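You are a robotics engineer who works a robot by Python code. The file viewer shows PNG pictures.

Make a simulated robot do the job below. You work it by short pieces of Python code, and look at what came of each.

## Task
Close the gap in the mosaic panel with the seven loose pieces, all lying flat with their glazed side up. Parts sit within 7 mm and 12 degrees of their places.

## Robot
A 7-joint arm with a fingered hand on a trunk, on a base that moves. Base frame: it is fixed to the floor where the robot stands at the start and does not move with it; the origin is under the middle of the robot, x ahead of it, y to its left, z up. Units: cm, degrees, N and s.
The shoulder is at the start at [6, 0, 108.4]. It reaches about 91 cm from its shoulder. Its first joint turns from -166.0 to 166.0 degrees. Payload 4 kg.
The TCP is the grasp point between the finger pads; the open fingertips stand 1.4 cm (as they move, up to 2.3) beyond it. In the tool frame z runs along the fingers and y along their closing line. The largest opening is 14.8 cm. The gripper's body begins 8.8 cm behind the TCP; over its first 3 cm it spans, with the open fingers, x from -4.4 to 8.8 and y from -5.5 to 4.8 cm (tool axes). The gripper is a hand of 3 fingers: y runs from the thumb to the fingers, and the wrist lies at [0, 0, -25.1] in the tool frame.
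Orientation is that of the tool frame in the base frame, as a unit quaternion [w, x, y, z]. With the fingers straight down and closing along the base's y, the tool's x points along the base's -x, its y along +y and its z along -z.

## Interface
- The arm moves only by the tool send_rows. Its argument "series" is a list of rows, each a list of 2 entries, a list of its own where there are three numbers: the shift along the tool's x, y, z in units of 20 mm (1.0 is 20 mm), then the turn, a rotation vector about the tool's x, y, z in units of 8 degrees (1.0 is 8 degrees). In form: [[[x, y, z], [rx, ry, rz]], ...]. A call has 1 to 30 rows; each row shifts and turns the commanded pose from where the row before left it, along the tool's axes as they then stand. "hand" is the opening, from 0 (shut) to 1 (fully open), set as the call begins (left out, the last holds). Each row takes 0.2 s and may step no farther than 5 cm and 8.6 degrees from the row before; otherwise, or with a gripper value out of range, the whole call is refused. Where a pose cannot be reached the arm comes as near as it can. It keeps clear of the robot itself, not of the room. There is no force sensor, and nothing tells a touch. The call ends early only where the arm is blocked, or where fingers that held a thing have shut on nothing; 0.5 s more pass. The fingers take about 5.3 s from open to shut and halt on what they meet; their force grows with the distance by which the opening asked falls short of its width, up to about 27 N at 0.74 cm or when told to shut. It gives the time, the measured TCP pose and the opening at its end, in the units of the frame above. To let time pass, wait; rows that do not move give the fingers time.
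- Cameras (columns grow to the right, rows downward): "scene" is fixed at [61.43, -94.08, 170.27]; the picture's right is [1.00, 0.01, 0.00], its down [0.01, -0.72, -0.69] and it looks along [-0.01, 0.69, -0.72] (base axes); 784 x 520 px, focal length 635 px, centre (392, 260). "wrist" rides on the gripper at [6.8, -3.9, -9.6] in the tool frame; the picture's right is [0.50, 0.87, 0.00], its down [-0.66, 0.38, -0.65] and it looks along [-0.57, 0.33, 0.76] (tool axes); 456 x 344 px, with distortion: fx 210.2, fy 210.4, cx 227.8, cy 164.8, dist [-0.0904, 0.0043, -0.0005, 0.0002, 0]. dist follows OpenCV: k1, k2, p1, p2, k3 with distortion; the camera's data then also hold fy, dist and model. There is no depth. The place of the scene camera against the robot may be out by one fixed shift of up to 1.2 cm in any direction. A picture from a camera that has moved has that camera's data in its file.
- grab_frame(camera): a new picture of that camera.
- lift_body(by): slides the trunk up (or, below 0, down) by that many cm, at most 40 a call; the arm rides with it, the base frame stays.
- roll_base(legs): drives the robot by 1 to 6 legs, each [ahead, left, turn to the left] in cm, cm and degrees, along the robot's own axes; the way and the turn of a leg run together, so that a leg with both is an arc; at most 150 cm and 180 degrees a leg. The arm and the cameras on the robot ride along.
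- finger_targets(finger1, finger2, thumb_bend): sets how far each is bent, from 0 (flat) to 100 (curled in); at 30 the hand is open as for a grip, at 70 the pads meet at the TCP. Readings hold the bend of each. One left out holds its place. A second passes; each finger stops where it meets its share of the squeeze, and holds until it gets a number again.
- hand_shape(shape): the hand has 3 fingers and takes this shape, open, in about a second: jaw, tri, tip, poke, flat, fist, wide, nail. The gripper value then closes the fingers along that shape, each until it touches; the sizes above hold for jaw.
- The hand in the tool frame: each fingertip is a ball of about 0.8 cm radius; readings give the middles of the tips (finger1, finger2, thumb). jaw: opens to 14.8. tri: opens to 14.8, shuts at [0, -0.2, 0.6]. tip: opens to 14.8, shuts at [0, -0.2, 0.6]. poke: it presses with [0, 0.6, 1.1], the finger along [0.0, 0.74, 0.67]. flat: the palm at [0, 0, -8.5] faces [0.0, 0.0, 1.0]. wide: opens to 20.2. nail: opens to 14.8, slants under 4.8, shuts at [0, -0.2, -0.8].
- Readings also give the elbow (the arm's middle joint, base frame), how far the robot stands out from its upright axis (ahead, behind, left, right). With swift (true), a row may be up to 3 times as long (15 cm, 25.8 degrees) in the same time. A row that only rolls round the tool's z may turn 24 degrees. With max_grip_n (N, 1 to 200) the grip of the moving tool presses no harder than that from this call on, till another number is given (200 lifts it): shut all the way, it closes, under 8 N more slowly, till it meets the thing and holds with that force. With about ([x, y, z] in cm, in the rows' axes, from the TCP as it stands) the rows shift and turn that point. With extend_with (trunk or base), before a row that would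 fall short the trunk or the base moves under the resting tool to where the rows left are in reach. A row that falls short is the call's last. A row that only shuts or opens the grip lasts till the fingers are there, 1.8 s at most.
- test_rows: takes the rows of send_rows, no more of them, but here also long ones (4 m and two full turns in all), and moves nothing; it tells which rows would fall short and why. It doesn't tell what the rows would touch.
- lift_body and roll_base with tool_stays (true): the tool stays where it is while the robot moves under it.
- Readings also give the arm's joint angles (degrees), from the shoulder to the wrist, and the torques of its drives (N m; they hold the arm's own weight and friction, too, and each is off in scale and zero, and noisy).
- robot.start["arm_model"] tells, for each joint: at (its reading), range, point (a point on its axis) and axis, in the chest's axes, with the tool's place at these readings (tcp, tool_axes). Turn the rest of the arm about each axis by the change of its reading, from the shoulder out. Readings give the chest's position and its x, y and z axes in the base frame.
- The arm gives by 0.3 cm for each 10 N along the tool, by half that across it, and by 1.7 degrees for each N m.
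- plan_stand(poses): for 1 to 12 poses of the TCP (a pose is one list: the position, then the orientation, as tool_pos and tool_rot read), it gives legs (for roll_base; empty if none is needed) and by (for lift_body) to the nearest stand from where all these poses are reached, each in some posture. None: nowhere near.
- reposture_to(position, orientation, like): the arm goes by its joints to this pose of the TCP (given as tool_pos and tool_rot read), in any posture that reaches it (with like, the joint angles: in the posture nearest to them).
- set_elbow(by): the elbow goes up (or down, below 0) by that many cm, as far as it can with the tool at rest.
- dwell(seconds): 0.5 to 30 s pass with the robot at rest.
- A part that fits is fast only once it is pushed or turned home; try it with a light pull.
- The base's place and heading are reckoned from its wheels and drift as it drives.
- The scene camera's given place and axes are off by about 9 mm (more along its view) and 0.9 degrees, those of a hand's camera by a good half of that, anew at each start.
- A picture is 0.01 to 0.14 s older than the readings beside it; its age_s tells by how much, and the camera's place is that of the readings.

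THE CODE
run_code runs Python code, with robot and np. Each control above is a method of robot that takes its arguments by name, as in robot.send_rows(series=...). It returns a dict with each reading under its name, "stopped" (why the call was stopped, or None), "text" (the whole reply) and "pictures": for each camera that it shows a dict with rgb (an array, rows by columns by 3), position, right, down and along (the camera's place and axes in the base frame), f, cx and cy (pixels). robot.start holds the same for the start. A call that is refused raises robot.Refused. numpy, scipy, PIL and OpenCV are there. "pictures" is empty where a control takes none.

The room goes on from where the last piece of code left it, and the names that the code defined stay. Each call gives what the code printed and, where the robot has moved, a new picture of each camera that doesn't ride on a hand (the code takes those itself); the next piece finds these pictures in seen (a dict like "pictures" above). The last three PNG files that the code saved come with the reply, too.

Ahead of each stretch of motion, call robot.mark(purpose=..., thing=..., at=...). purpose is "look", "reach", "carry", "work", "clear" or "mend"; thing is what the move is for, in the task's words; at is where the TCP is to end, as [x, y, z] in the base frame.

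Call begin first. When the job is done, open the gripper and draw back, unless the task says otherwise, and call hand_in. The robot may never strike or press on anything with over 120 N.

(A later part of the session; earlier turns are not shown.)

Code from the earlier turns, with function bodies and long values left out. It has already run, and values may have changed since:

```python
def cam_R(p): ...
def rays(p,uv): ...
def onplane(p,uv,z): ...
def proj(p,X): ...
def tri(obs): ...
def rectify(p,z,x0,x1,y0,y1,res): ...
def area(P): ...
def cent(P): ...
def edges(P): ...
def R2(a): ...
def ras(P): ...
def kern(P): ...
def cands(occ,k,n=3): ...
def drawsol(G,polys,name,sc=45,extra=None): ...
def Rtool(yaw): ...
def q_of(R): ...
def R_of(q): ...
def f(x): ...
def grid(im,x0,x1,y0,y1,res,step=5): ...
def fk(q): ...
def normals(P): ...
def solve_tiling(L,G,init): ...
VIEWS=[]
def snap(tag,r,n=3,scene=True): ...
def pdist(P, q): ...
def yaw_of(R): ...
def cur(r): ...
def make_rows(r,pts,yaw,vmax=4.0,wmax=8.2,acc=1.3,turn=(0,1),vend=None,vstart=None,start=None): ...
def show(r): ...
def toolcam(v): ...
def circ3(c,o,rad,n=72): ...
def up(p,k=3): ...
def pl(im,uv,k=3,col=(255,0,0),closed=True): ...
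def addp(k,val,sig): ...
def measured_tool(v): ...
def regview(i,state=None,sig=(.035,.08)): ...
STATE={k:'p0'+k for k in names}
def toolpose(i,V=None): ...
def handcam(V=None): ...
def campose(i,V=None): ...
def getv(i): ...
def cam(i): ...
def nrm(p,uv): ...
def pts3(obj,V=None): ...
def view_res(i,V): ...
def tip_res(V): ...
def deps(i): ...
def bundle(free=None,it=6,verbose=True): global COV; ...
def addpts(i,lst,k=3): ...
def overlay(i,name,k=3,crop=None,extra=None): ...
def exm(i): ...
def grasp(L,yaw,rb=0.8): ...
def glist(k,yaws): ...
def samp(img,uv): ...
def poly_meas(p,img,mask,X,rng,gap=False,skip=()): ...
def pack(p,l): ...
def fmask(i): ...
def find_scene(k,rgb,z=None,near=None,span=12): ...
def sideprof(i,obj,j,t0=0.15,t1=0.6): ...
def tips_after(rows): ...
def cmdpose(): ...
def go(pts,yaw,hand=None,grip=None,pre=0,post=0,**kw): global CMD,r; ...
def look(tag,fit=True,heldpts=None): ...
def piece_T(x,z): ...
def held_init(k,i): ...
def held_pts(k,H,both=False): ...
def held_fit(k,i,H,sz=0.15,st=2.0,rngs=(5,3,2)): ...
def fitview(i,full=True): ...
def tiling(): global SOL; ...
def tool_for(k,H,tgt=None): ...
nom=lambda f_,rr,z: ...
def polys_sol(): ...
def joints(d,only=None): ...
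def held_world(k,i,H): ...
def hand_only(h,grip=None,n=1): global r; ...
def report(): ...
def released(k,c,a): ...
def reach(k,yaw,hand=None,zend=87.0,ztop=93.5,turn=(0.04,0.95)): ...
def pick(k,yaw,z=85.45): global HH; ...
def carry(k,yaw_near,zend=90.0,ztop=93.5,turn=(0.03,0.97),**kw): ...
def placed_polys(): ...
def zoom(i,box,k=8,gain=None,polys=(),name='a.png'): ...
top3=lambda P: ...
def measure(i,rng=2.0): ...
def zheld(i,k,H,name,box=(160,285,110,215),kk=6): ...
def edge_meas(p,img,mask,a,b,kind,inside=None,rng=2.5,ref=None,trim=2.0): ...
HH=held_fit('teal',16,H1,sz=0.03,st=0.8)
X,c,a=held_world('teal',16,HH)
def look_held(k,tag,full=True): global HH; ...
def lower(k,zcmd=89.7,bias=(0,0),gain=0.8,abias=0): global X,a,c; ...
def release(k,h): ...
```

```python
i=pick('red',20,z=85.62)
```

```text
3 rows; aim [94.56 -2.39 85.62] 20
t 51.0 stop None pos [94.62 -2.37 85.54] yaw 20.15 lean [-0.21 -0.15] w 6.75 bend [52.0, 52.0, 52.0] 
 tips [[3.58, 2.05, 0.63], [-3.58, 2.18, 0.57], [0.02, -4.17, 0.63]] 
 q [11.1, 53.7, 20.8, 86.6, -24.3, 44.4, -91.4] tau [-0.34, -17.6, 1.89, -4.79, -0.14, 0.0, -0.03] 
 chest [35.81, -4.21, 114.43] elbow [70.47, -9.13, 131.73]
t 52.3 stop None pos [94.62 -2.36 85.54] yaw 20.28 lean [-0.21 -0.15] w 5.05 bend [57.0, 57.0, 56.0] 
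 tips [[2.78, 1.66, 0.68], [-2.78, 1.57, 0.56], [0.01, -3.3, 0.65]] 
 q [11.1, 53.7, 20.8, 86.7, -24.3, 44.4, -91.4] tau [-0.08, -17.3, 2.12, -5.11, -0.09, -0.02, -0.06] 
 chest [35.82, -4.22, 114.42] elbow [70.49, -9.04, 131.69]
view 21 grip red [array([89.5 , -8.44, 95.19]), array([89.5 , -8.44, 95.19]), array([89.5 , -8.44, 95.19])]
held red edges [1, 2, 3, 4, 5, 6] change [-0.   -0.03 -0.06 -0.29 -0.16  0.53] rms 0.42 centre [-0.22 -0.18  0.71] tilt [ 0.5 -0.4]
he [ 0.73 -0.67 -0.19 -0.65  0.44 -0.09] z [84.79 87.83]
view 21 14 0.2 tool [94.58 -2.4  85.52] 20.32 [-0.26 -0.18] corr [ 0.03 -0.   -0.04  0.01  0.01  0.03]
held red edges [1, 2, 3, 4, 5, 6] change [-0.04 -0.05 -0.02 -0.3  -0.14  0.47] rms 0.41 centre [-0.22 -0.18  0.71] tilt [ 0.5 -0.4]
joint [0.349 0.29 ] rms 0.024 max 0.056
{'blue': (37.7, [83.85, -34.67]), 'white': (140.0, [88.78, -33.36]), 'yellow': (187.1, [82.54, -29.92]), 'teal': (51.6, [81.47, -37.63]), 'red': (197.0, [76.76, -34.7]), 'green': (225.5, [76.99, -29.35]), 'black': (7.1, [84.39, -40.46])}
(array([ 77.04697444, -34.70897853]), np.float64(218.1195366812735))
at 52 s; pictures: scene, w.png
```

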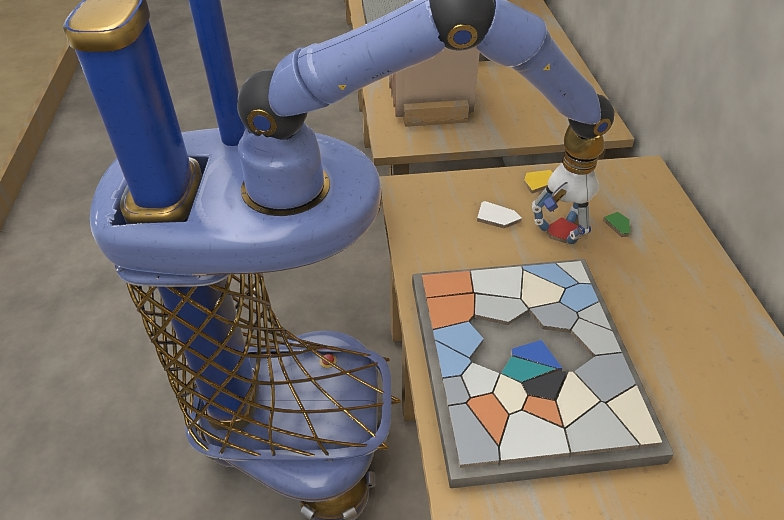

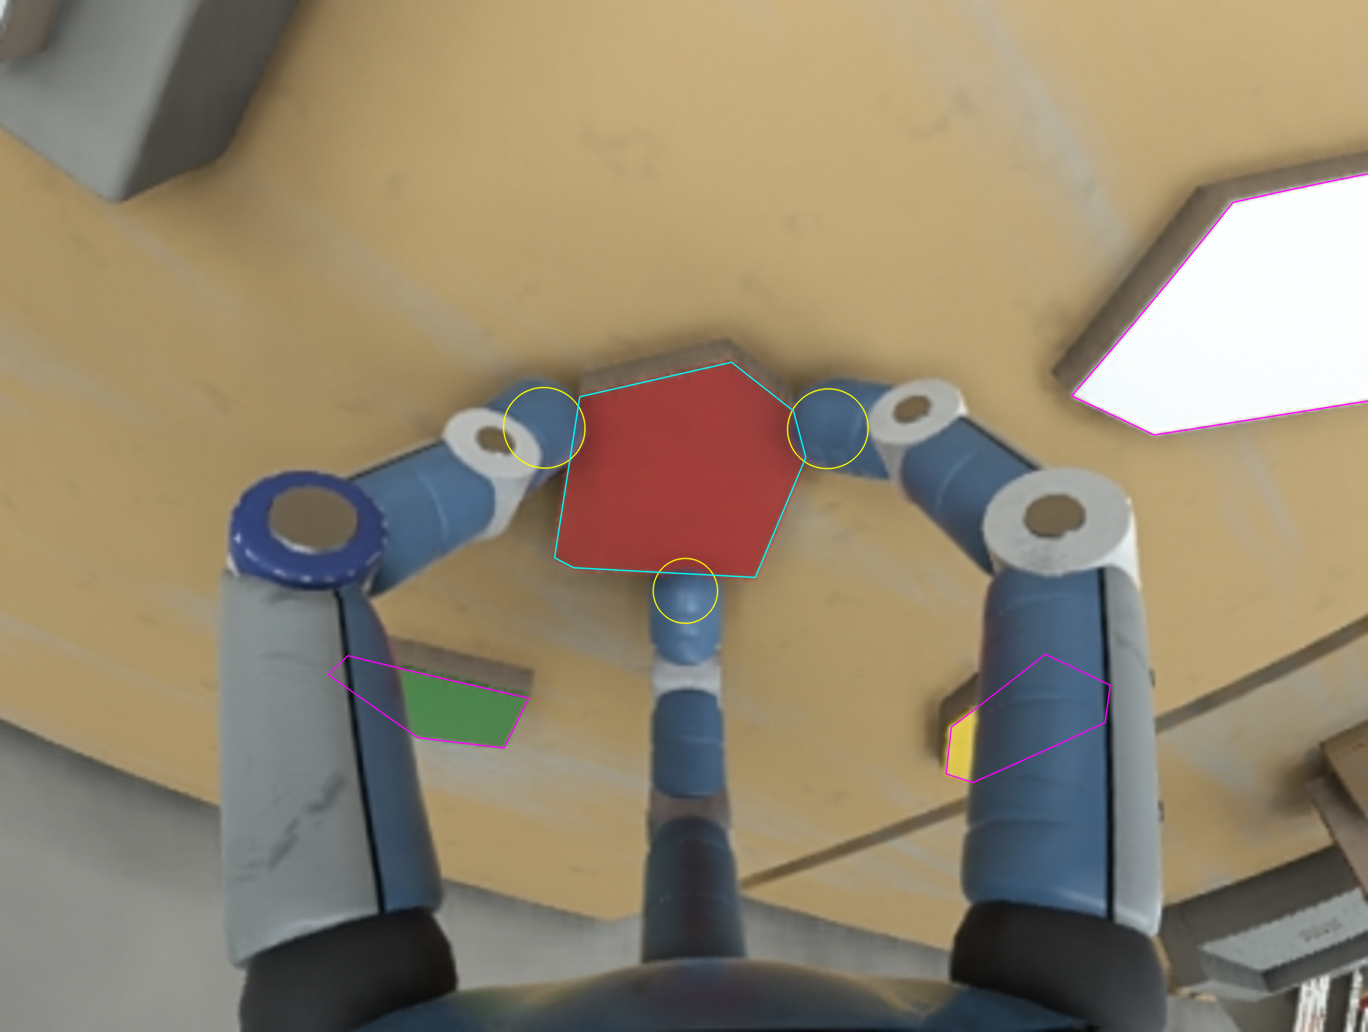

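```python
i=carry('red',-142,zend=90.4)
def gaps(k):
    global X,c,a
    X,c,a=held_world(k,len(VIEWS)-1,HH);joints(dict(placed_polys(),**{k:X[:,:2]}),k);print('at nominal:');joints(dict(placed_polys(),**{k:polys_sol()[k]}),k);report()
gaps('red')
```

```text
27 rows; aim [ 77.05 -34.71  90.4 ] -141.88
t 58.2 stop None pos [ 76.88 -34.62  90.41] yaw -141.72 lean [ 0.11 -0.32] w 5.07 bend [57.0, 57.0, 56.0] 
 tips [[2.91, 1.59, 0.63], [-2.81, 1.56, 0.51], [0.01, -3.3, 0.65]] 
 q [28.7, 38.8, -14.9, 104.1, 14.6, 38.7, -0.6] tau [-0.36, -15.24, -1.41, -4.76, -0.07, -0.08, -0.1] 
 chest [35.8, -4.22, 114.43] elbow [62.07, -16.93, 138.53]
view 22 red over gap [array([ 79.84, -27.51,  99.95]), array([ 79.84, -27.51,  99.95]), array([ 79.84, -27.51,  99.95])]
held red edges [1, 2, 3, 4, 5, 6] change [ 0.03 -0.01 -0.03 -0.14 -0.4  -0.04] rms 0.56 centre [-0.19 -0.19  0.68] tilt [ 0.9 -0.5]
he [ 0.75 -0.68 -0.21 -0.64  0.42 -0.08] z [84.81 87.85]
view 22 70 0.53 tool [ 76.99 -34.66  90.35] -141.8 [ 0.14 -0.29] corr [ 0.07  0.08 -0.07  0.03  0.04 -0.05]
joint [0.35  0.291] rms 0.023 max 0.059
{'blue': (37.8, [83.83, -34.68]), 'white': (140.0, [88.77, -33.37]), 'yellow': (187.2, [82.52, -29.93]), 'teal': (51.6, [81.45, -37.64]), 'red': (197.0, [76.74, -34.72]), 'green': (225.6, [76.97, -29.37]), 'black': (7.1, [84.37, -40.48])}
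red centre [ 76.72 -34.64  89.66] off [-0.02  0.07] angle off 0.1 corner z [89.66 89.63 89.6  89.6  89.69 89.7  89.73]
red centre [ 76.72 -34.64  89.66] off [-0.02  0.07] angle off 0.1 corner z [89.66 89.63 89.6  89.6  89.69 89.7  89.73]
red3-G1: [2.2, 2.3]  red5-G3: [3.6, 3.6]  red0-blue3: [2.9, 2.9]  red6-teal2: [4.2, 3.4]  
at nominal:
red3-G1: [2.8, 2.8]  red5-G3: [3.1, 3.0]  red0-blue3: [2.7, 2.6]  red6-teal2: [3.6, 2.8]  
blue off mm [-0.8  0.2] deg 0.7
teal off mm [-0.4  0.1] deg 1.6
black off mm [-1. -0.] deg -1.7
at 58 s; pictures: scene, w.png, c.png
```

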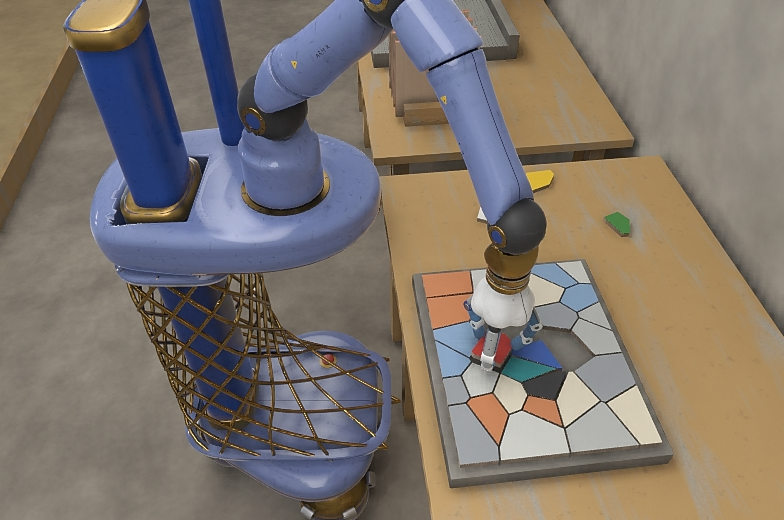

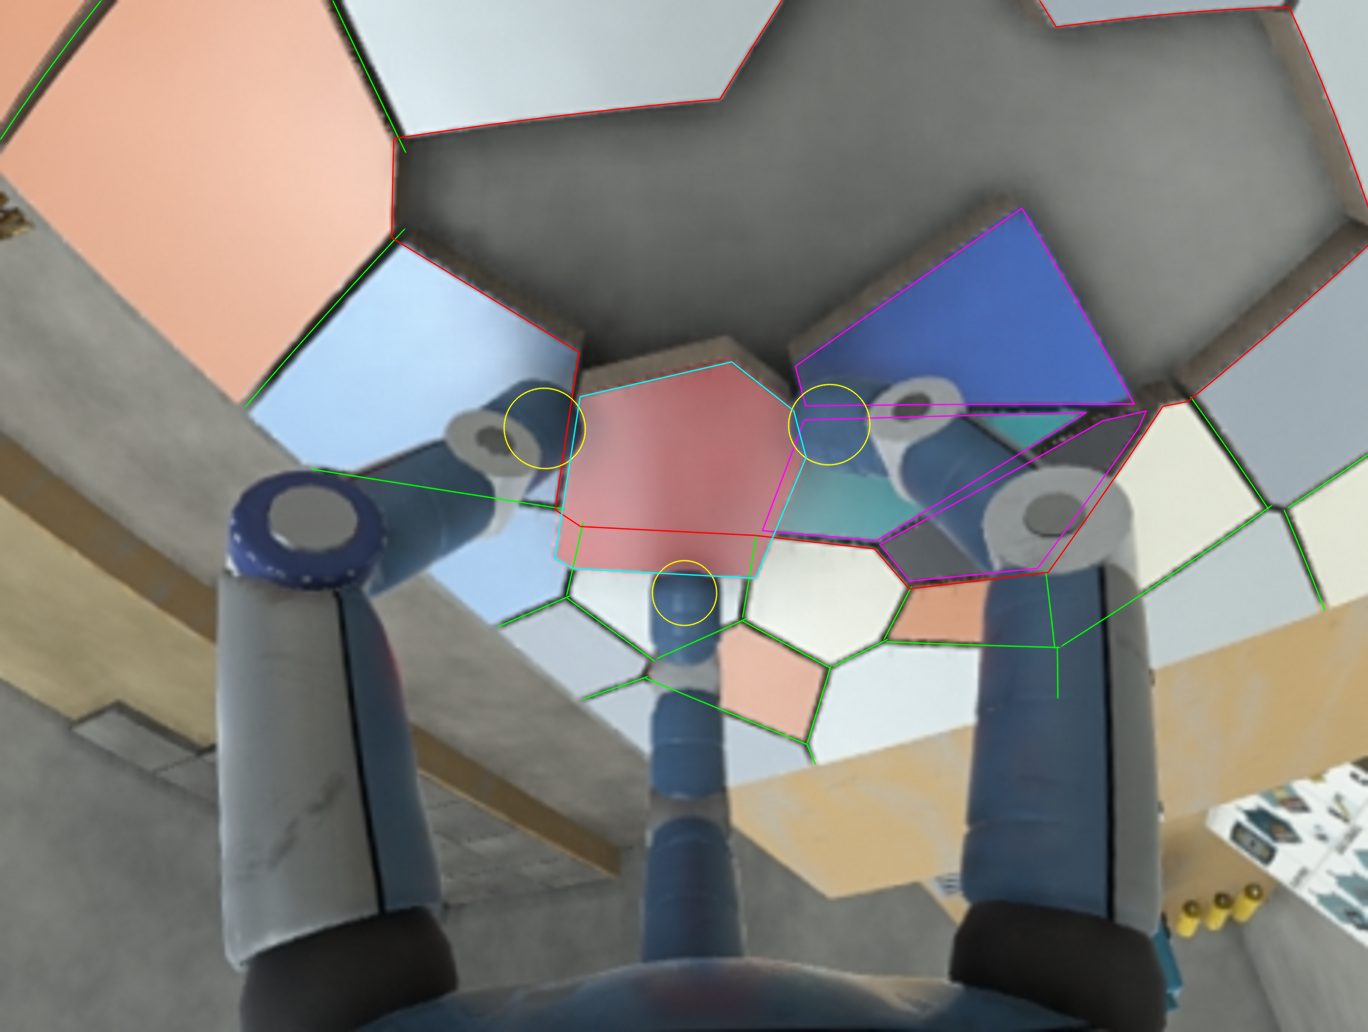

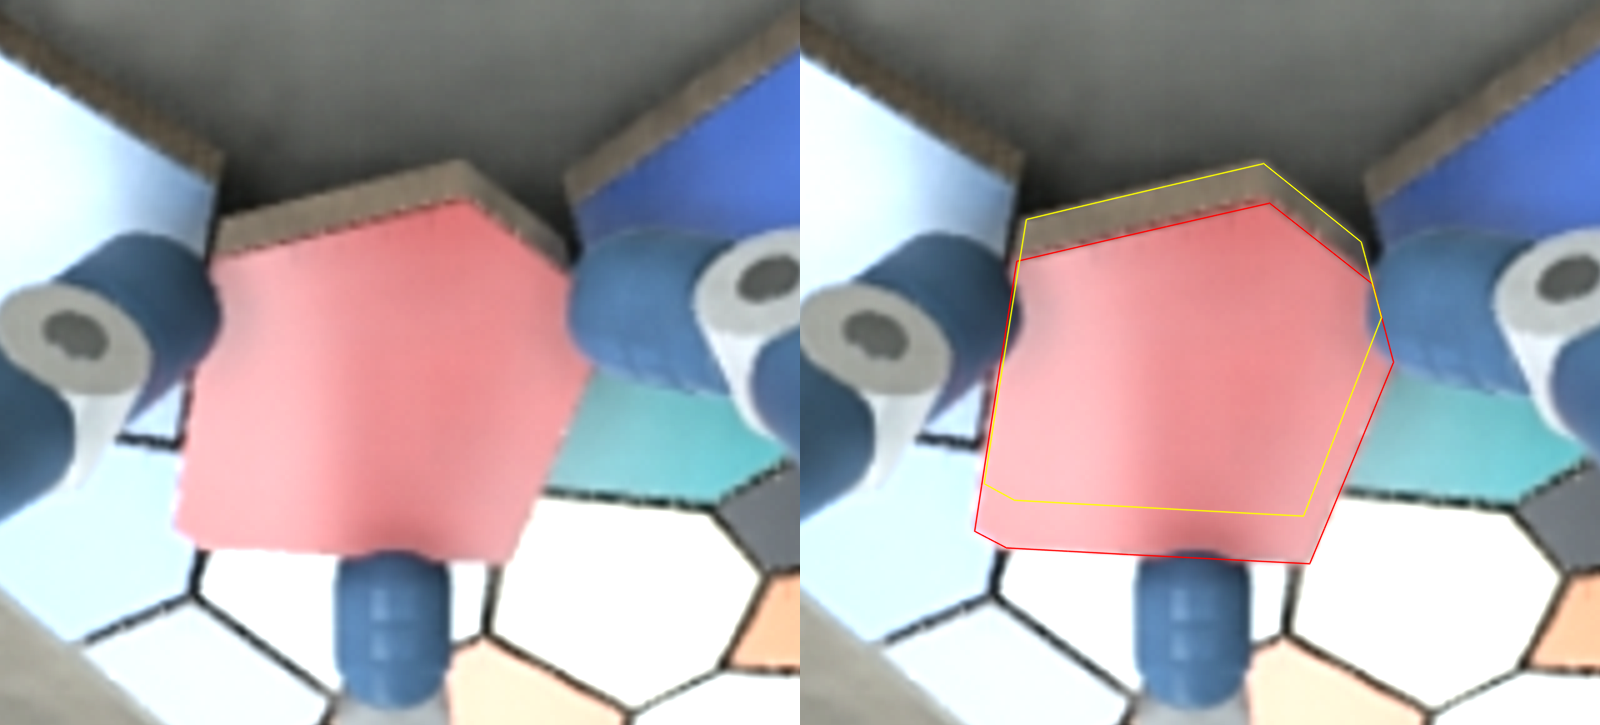

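```python
i=lower('red',89.64,bias=(-0.02,0),gain=0.7)
```

```text
red centre [ 76.72 -34.64  89.66] off [-0.02  0.07] angle off 0.1 corner z [89.66 89.63 89.6  89.6  89.69 89.7  89.73]
4 rows; aim [ 77.05 -34.76  89.64] -141.97
t 59.3 stop None pos [ 77.04 -34.67  89.6 ] yaw -141.72 lean [ 0.11 -0.32] w 5.07 bend [57.0, 57.0, 56.0] 
 tips [[2.81, 1.52, 0.61], [-2.81, 1.56, 0.51], [0.01, -3.3, 0.65]] 
 q [28.9, 39.7, -14.6, 104.0, 14.9, 37.8, -0.8] tau [-0.06, -14.8, -1.14, -4.78, -0.02, -0.06, -0.08] 
 chest [35.8, -4.23, 114.43] elbow [62.24, -16.93, 137.98]
view 23 red down [array([ 79.9 , -27.44,  99.11]), array([ 79.9 , -27.44,  99.11]), array([ 79.9 , -27.44,  99.11])]
held red edges [1, 2, 3, 4, 5, 6] change [ 0.03 -0.02 -0.03  0.13  0.05  0.15] rms 0.73 centre [-0.17 -0.21  0.66] tilt [ 0.8 -0.4]
he [ 0.76 -0.68 -0.21 -0.64  0.41 -0.07] z [84.81 87.85]
view 23 74 0.47 tool [ 77.05 -34.7   89.6 ] -141.78 [ 0.17 -0.31] corr [ 0.02  0.02  0.02 -0.01  0.   -0.05]
red centre [ 76.79 -34.65  88.95] off [0.05 0.07] angle off -0.0 corner z [88.94 88.92 88.89 88.89 88.98 88.99 89.01]
red3-G1: [2.8, 2.8]  red5-G3: [4.0, 3.8]  red0-blue3: [2.2, 2.1]  red6-teal2: [3.6, 2.8]
at 59 s; pictures: scene, w.png, c.png
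```

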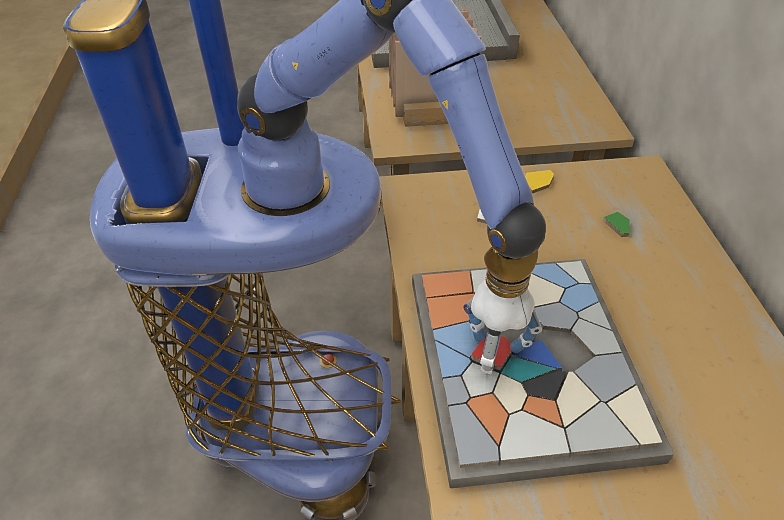

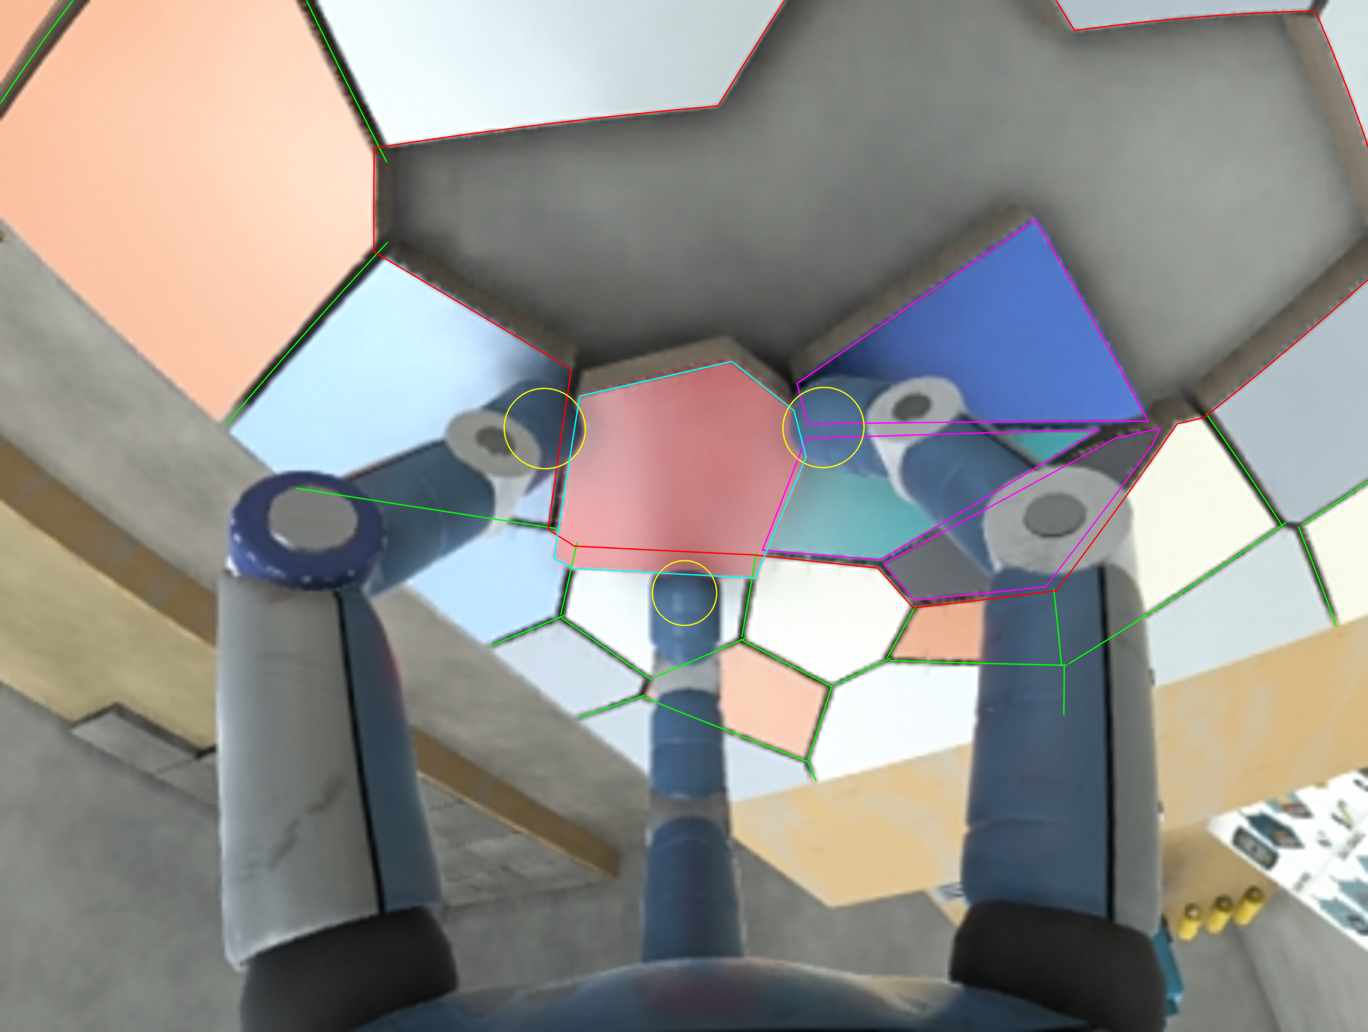

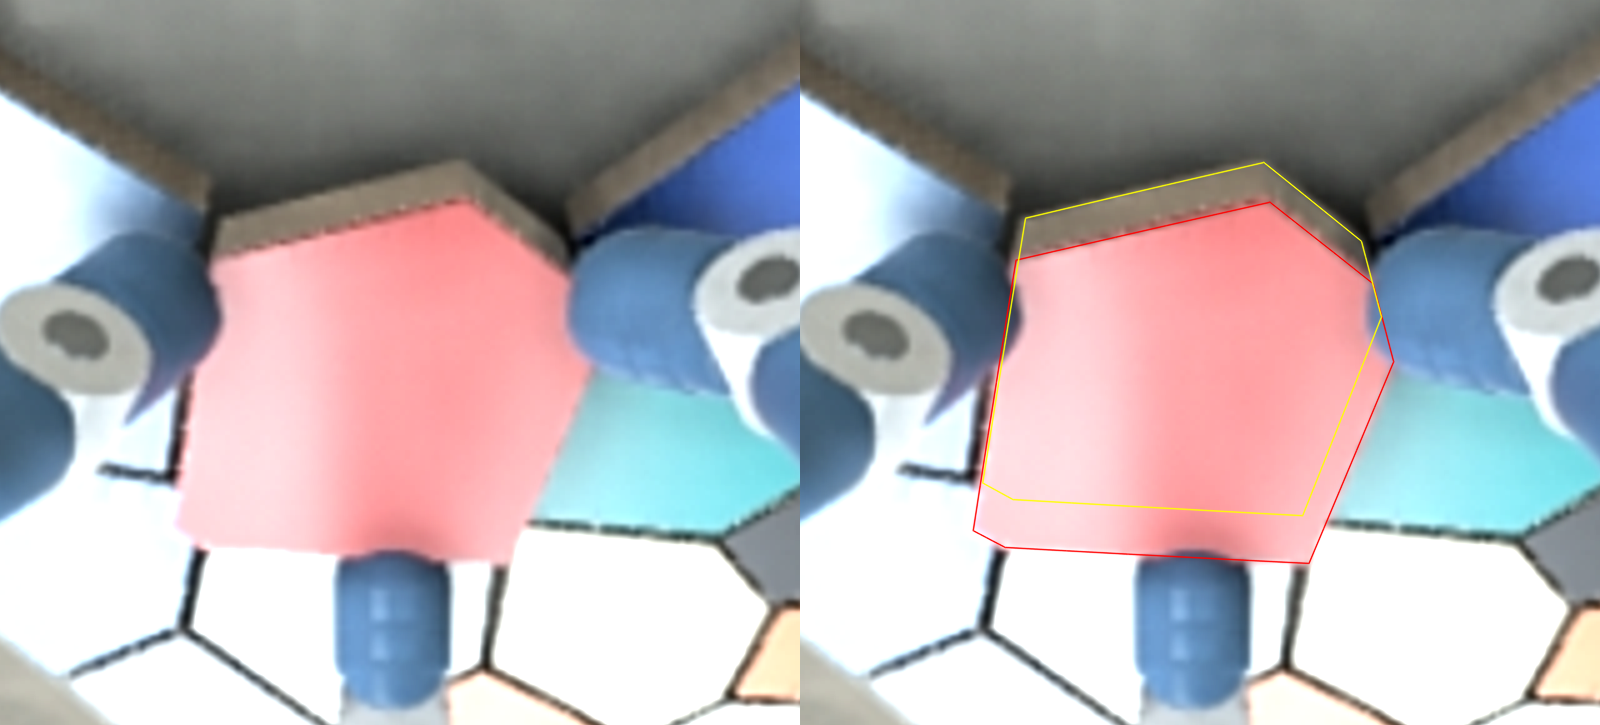

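```python
i=release('red',0.44)
glist('white',range(-124,-106,2));glist('green',range(66,84,2));glist('yellow',range(60,76,2))
```

```text
t 60.5 stop None pos [ 77.04 -34.67  89.59] yaw -141.72 lean [ 0.11 -0.32] w 6.43 bend [52.0, 53.0, 53.0] 
 tips [[3.44, 1.97, 0.57], [-3.46, 2.01, 0.57], [0.0, -3.96, 0.66]] 
 q [28.9, 39.8, -14.6, 104.0, 14.9, 37.8, -0.8] tau [-0.16, -14.85, -1.38, -4.88, -0.07, -0.01, -0.07] 
 chest [35.8, -4.23, 114.43] elbow [62.24, -16.93, 137.98]
view 24 released red [array([ 79.9 , -27.43,  99.1 ]), array([ 79.9 , -27.43,  99.1 ]), array([ 79.9 , -27.43,  99.1 ])]
he [ 0.77 -0.68 -0.22 -0.64  0.4  -0.07] z [84.81 87.85]
view 24 98 0.52 tool [ 77.05 -34.71  89.59] -141.76 [ 0.17 -0.3 ] corr [ 0.02  0.01  0.01  0.    0.   -0.03]
joint [0.34  0.291] rms 0.023 max 0.066
{'blue': (37.9, [83.84, -34.68]), 'white': (140.1, [88.77, -33.37]), 'yellow': (187.3, [82.52, -29.94]), 'teal': (51.7, [81.45, -37.64]), 'red': (197.1, [76.74, -34.72]), 'green': (225.7, [76.97, -29.37]), 'black': (7.1, [84.36, -40.48])}
blue off mm [-0.9  0.3] deg 0.6
teal off mm [-0.6  0.1] deg 1.6
red off mm [-0.1  0.9] deg -0.6
black off mm [-1.1 -0. ] deg -1.7
dz [-0.01328782]
red3-G1: [2.4, 1.9]  red5-G3: [3.9, 3.4]  red0-blue3: [2.5, 2.3]  red6-teal2: [4.1, 2.9]  
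   -124 [81.61  2.59] 3.91 [ 35. -19.  18.] 11.7 [3, 0, 5] 1.08
   -122 [81.61  2.52] 3.89 [ 33. -21.  16.] 9.1 [3, 0, 5] 1.28
   -120 [81.62  2.45] 3.88 [ 31. -23.  14.] 6.5 [3, 0, 5] 1.46
   -118 [81.62  2.38] 3.87 [ 29. -25.  12.] 3.9 [3, 0, 5] 1.38
   -116 [81.62  2.31] 3.86 [ 27. -27.  10.] 1.3 [3, 0, 5] 1.23
   -114 [81.62  2.24] 3.86 [ 25. -29.   8.] 1.3 [3, 0, 5] 1.08
   -112 [81.63  2.17] 3.87 [ 23. -31.   6.] 3.9 [3, 0, 5] 0.93
   -110 [81.63  2.1 ] 3.87 [ 21. -33.   4.] 6.4 [3, 0, 5] 0.78
   -108 [81.63  2.03] 3.89 [ 19. -35.   2.] 9.0 [3, 0, 5] 0.63
   66 [106.35   0.14] 2.92 [-9. 21.  9.] 9.2 [0, 4, 2] 0.37
   68 [106.34   0.11] 2.91 [-11.  19.   7.] 6.5 [0, 4, 2] 0.5
   70 [1.0632e+02 7.0000e-02] 2.9 [-13.  17.   5.] 3.7 [0, 4, 2] 0.62
   72 [1.0631e+02 4.0000e-02] 2.9 [-15.  15.   3.] 0.9 [0, 4, 2] 0.75
   74 [106.3   0. ] 2.9 [-17.  13.   1.] 1.9 [0, 4, 2] 0.81
   76 [ 1.0628e+02 -3.0000e-02] 2.9 [-19.  11.  -1.] 4.7 [0, 4, 2] 0.75
   78 [ 1.0627e+02 -6.0000e-02] 2.91 [-21.   9.  -3.] 7.4 [0, 4, 2] 0.68
   80 [ 1.0625e+02 -1.0000e-01] 2.92 [-23.   7.  -5.] 10.2 [0, 4, 2] 0.61
   82 [106.24  -0.13] 2.94 [-25.   5.  -7.] 12.9 [0, 4, 2] 0.55
   60 [92.12 13.02] 3.53 [-12.  10.   4.] 0.8 [0, 4, 2] 0.11
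   62 [92.1  12.99] 3.53 [-14.   8.   2.] 1.8 [0, 4, 2] 0.2
   64 [92.08 12.97] 3.54 [-16.   6.   0.] 4.4 [0, 4, 2] 0.29
   66 [92.06 12.95] 3.55 [-18.   4.  -2.] 7.0 [0, 4, 2] 0.39
   68 [92.04 12.92] 3.56 [-20.   2.  -4.] 9.6 [0, 4, 2] 0.48
   70 [92.02 12.9 ] 3.58 [-22.  -0.  -6.] 12.1 [0, 4, 2] 0.58
   72 [92.   12.87] 3.6 [-24.  -2.  -8.] 14.7 [0, 4, 2] 0.67
   74 [91.98 12.85] 3.63 [-26.  -4. -10.] 17.2 [0, 4, 2] 0.77
at 61 s; pictures: scene, w.png, c.png
```

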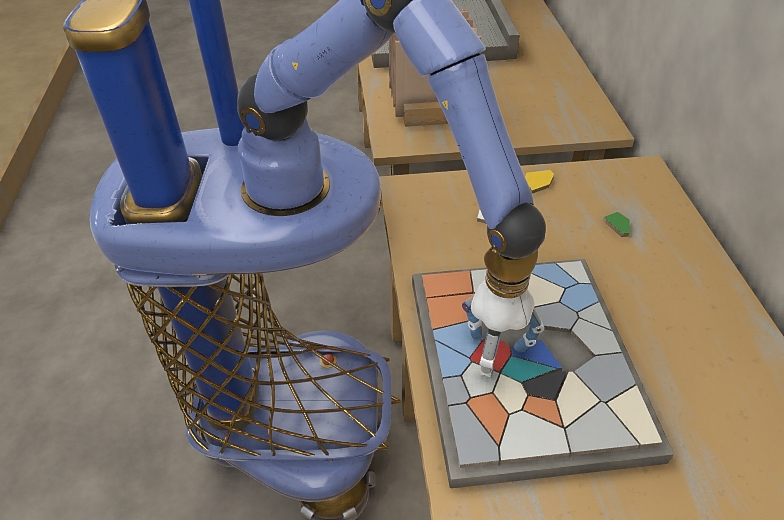

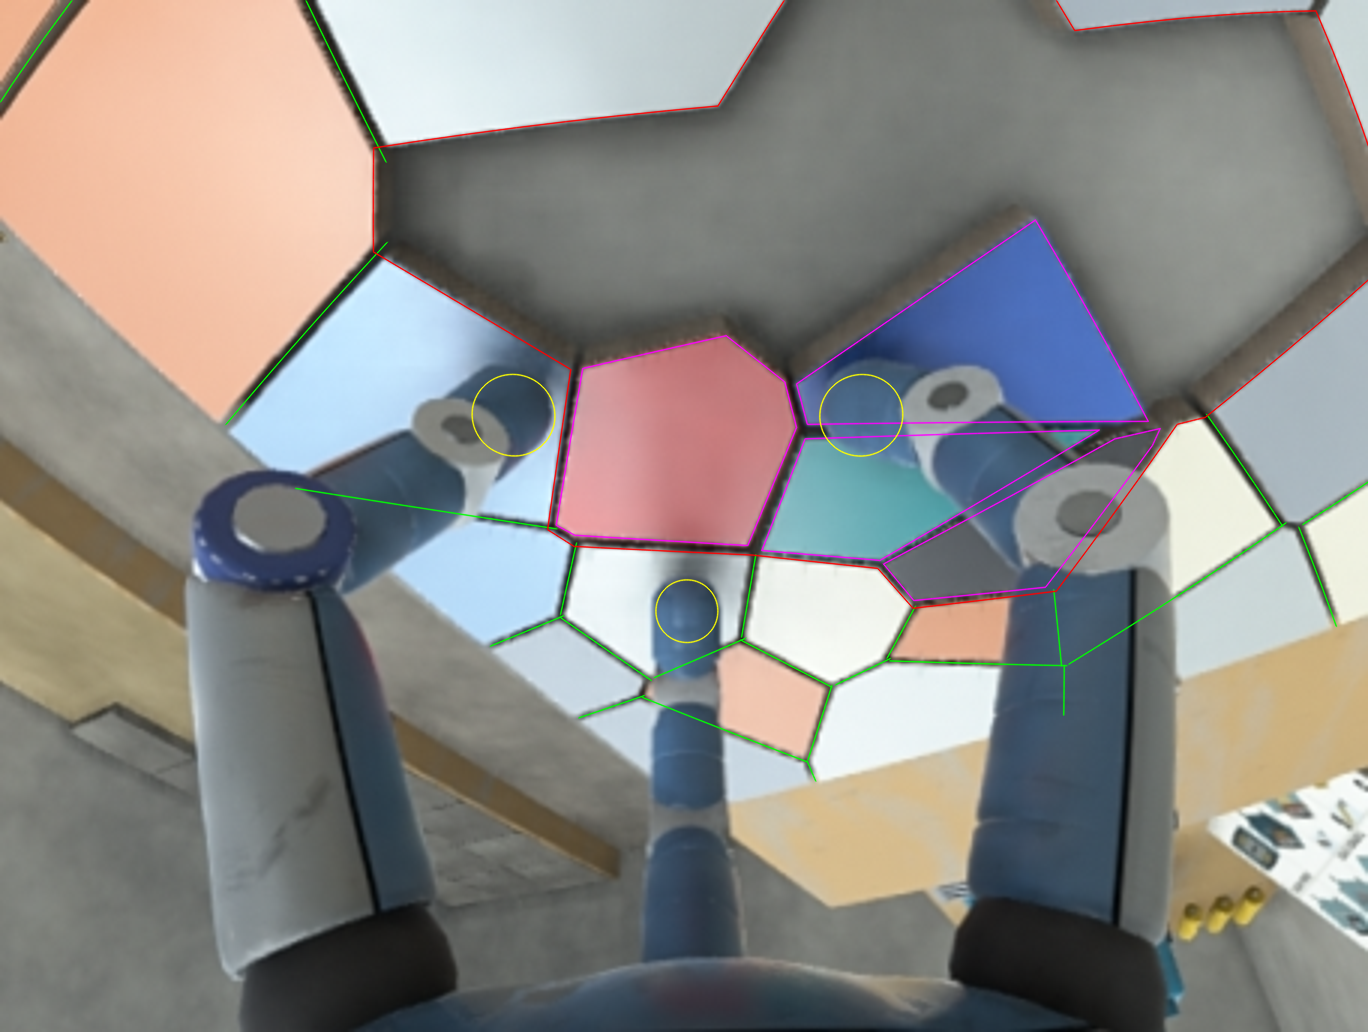

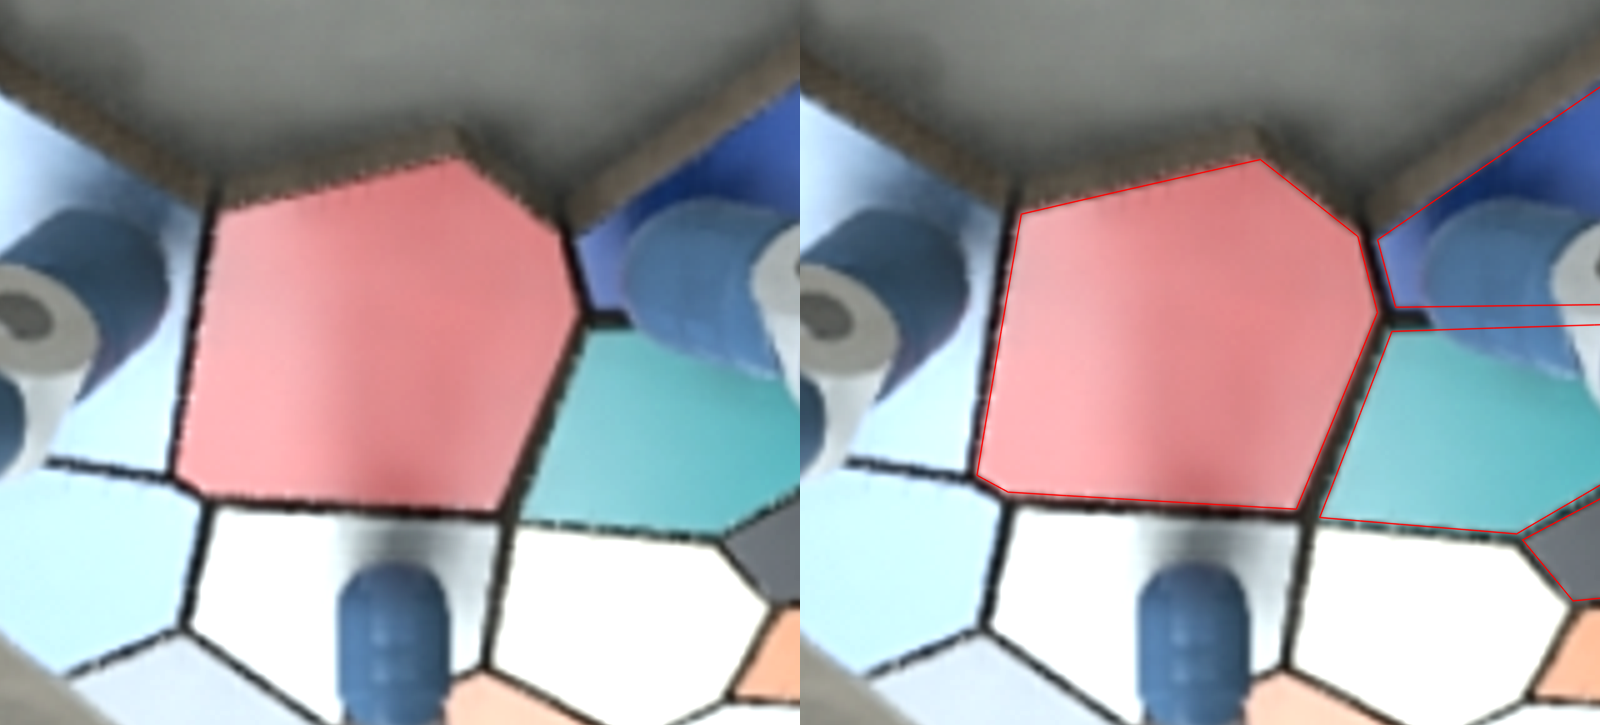

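```python
i=reach('white',-116,hand=0.52)
```

```text
16 rows; aim [81.62  2.31 87.  ] -116
t 64.1 stop None pos [81.59  2.28 86.89] yaw -115.99 lean [-0.12  0.19] w 7.61 bend [49.0, 49.0, 50.0] 
 tips [[4.03, 2.36, 0.64], [-4.03, 2.32, 0.59], [-0.04, -4.52, 0.59]] 
 q [-14.6, 36.3, -5.7, 117.5, 7.8, 26.6, 28.4] tau [-0.1, -13.9, -0.26, -3.78, 0.01, -0.05, -0.1] 
 chest [35.81, -4.22, 114.43] elbow [63.89, 0.9, 139.47]
view 25 over white [array([81.13, 10.01, 96.34]), array([81.13, 10.01, 96.34]), array([81.13, 10.01, 96.34])]
he [ 0.77 -0.68 -0.22 -0.65  0.4  -0.07] z [84.82 87.85]
view 25 28 0.61 tool [81.66  2.26 86.84] -115.91 [0.05 0.12] corr [ 0.02  0.03  0.01 -0.04 -0.1   0.05]
edges seen [0 3 4 5]
   -122 [81.61  2.51] 3.89 [ 33. -21.  16.] 9.1 [3, 0, 5] 1.3
   -120 [81.61  2.44] 3.87 [ 31. -23.  14.] 6.6 [3, 0, 5] 1.46
   -118 [81.61  2.37] 3.86 [ 29. -25.  12.] 4.0 [3, 0, 5] 1.38
   -116 [81.61  2.3 ] 3.86 [ 27. -27.  10.] 1.4 [3, 0, 5] 1.23
   -114 [81.62  2.23] 3.86 [ 25. -29.   8.] 1.2 [3, 0, 5] 1.08
   -112 [81.62  2.17] 3.86 [ 23. -31.   6.] 3.8 [3, 0, 5] 0.93
   -110 [81.62  2.1 ] 3.87 [ 21. -33.   4.] 6.4 [3, 0, 5] 0.78
at 64 s; pictures: scene, w.png
```

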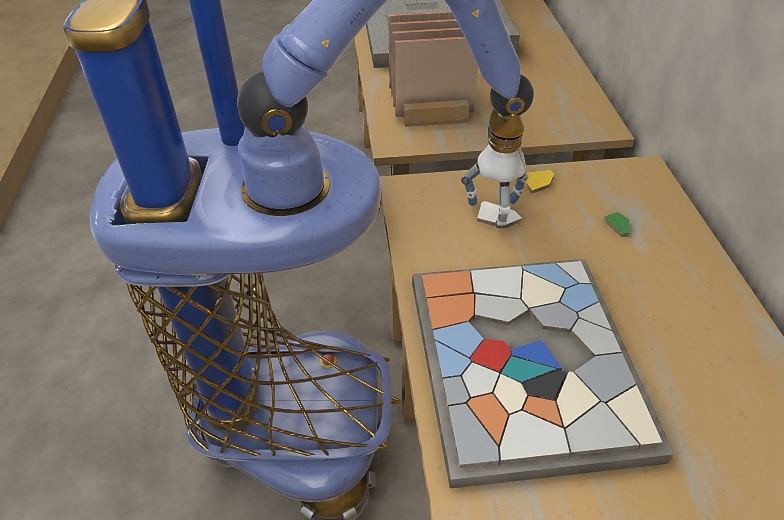

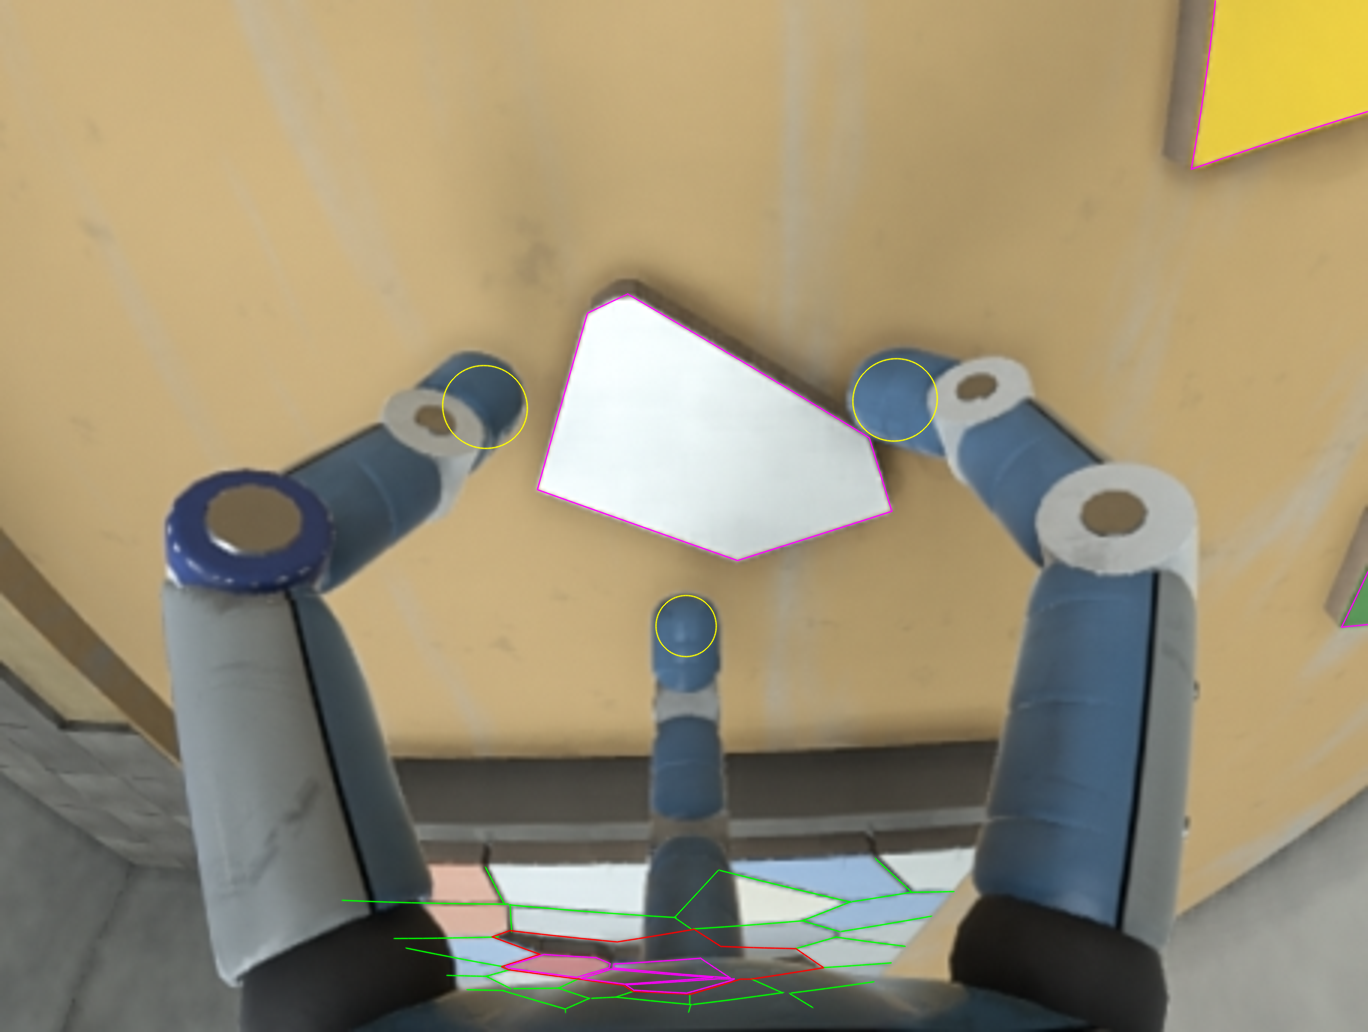

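```python
i=pick('white',-116,z=85.6)
```

```text
3 rows; aim [81.61  2.3  85.6 ] -116
t 65.1 stop None pos [81.74  2.39 85.61] yaw -115.99 lean [-0.12  0.19] w 7.61 bend [49.0, 49.0, 50.0] 
 tips [[4.03, 2.36, 0.64], [-4.03, 2.32, 0.59], [-0.04, -4.52, 0.59]] 
 q [-14.3, 38.2, -5.3, 117.2, 8.1, 24.9, 28.1] tau [-0.29, -13.74, -0.36, -3.76, -0.07, -0.01, -0.04] 
 chest [35.81, -4.21, 114.43] elbow [65.13, 1.09, 138.31]
t 66.8 stop None pos [81.72  2.4  85.61] yaw -115.99 lean [-0.12  0.19] w 5.43 bend [55.0, 55.0, 56.0] 
 tips [[3.05, 1.76, 0.63], [-3.22, 1.74, 0.6], [-0.03, -3.35, 0.67]] 
 q [-14.3, 38.2, -5.3, 117.2, 8.1, 24.9, 28.2] tau [-0.13, -13.49, -0.77, -4.21, 0.0, -0.03, -0.07] 
 chest [35.81, -4.21, 114.43] elbow [65.13, 1.09, 138.31]
view 26 grip white [array([81.13, 10.02, 95.11]), array([81.13, 10.02, 95.11]), array([81.13, 10.02, 95.11])]
held white edges [0, 3, 4, 5] change [-0.01  0.27  0.   -0.1  -0.07  0.82] rms 0.28 centre [0.05 0.86 0.76] tilt [ 0.2 -0.2]
he [ 0.77 -0.68 -0.22 -0.65  0.4  -0.07] z [84.82 87.85]
view 26 10 0.42 tool [81.68  2.27 85.58] -115.97 [0.01 0.16] corr [-0.02 -0.03 -0.    0.03 -0.07 -0.06]
held white edges [0, 3, 4, 5] change [-0.05  0.26  0.   -0.12 -0.02  0.89] rms 0.28 centre [0.05 0.86 0.76] tilt [ 0.2 -0.2]
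joint [0.342 0.291] rms 0.023 max 0.066
{'blue': (37.9, [83.84, -34.68]), 'white': (140.1, [88.78, -33.37]), 'yellow': (187.4, [82.52, -29.93]), 'teal': (51.7, [81.46, -37.64]), 'red': (197.1, [76.74, -34.72]), 'green': (225.7, [76.97, -29.37]), 'black': (7.1, [84.36, -40.48])}
(array([ 89.20440684, -34.12238452]), np.float64(26.3453198889067))
at 67 s; pictures: scene, w.png
```

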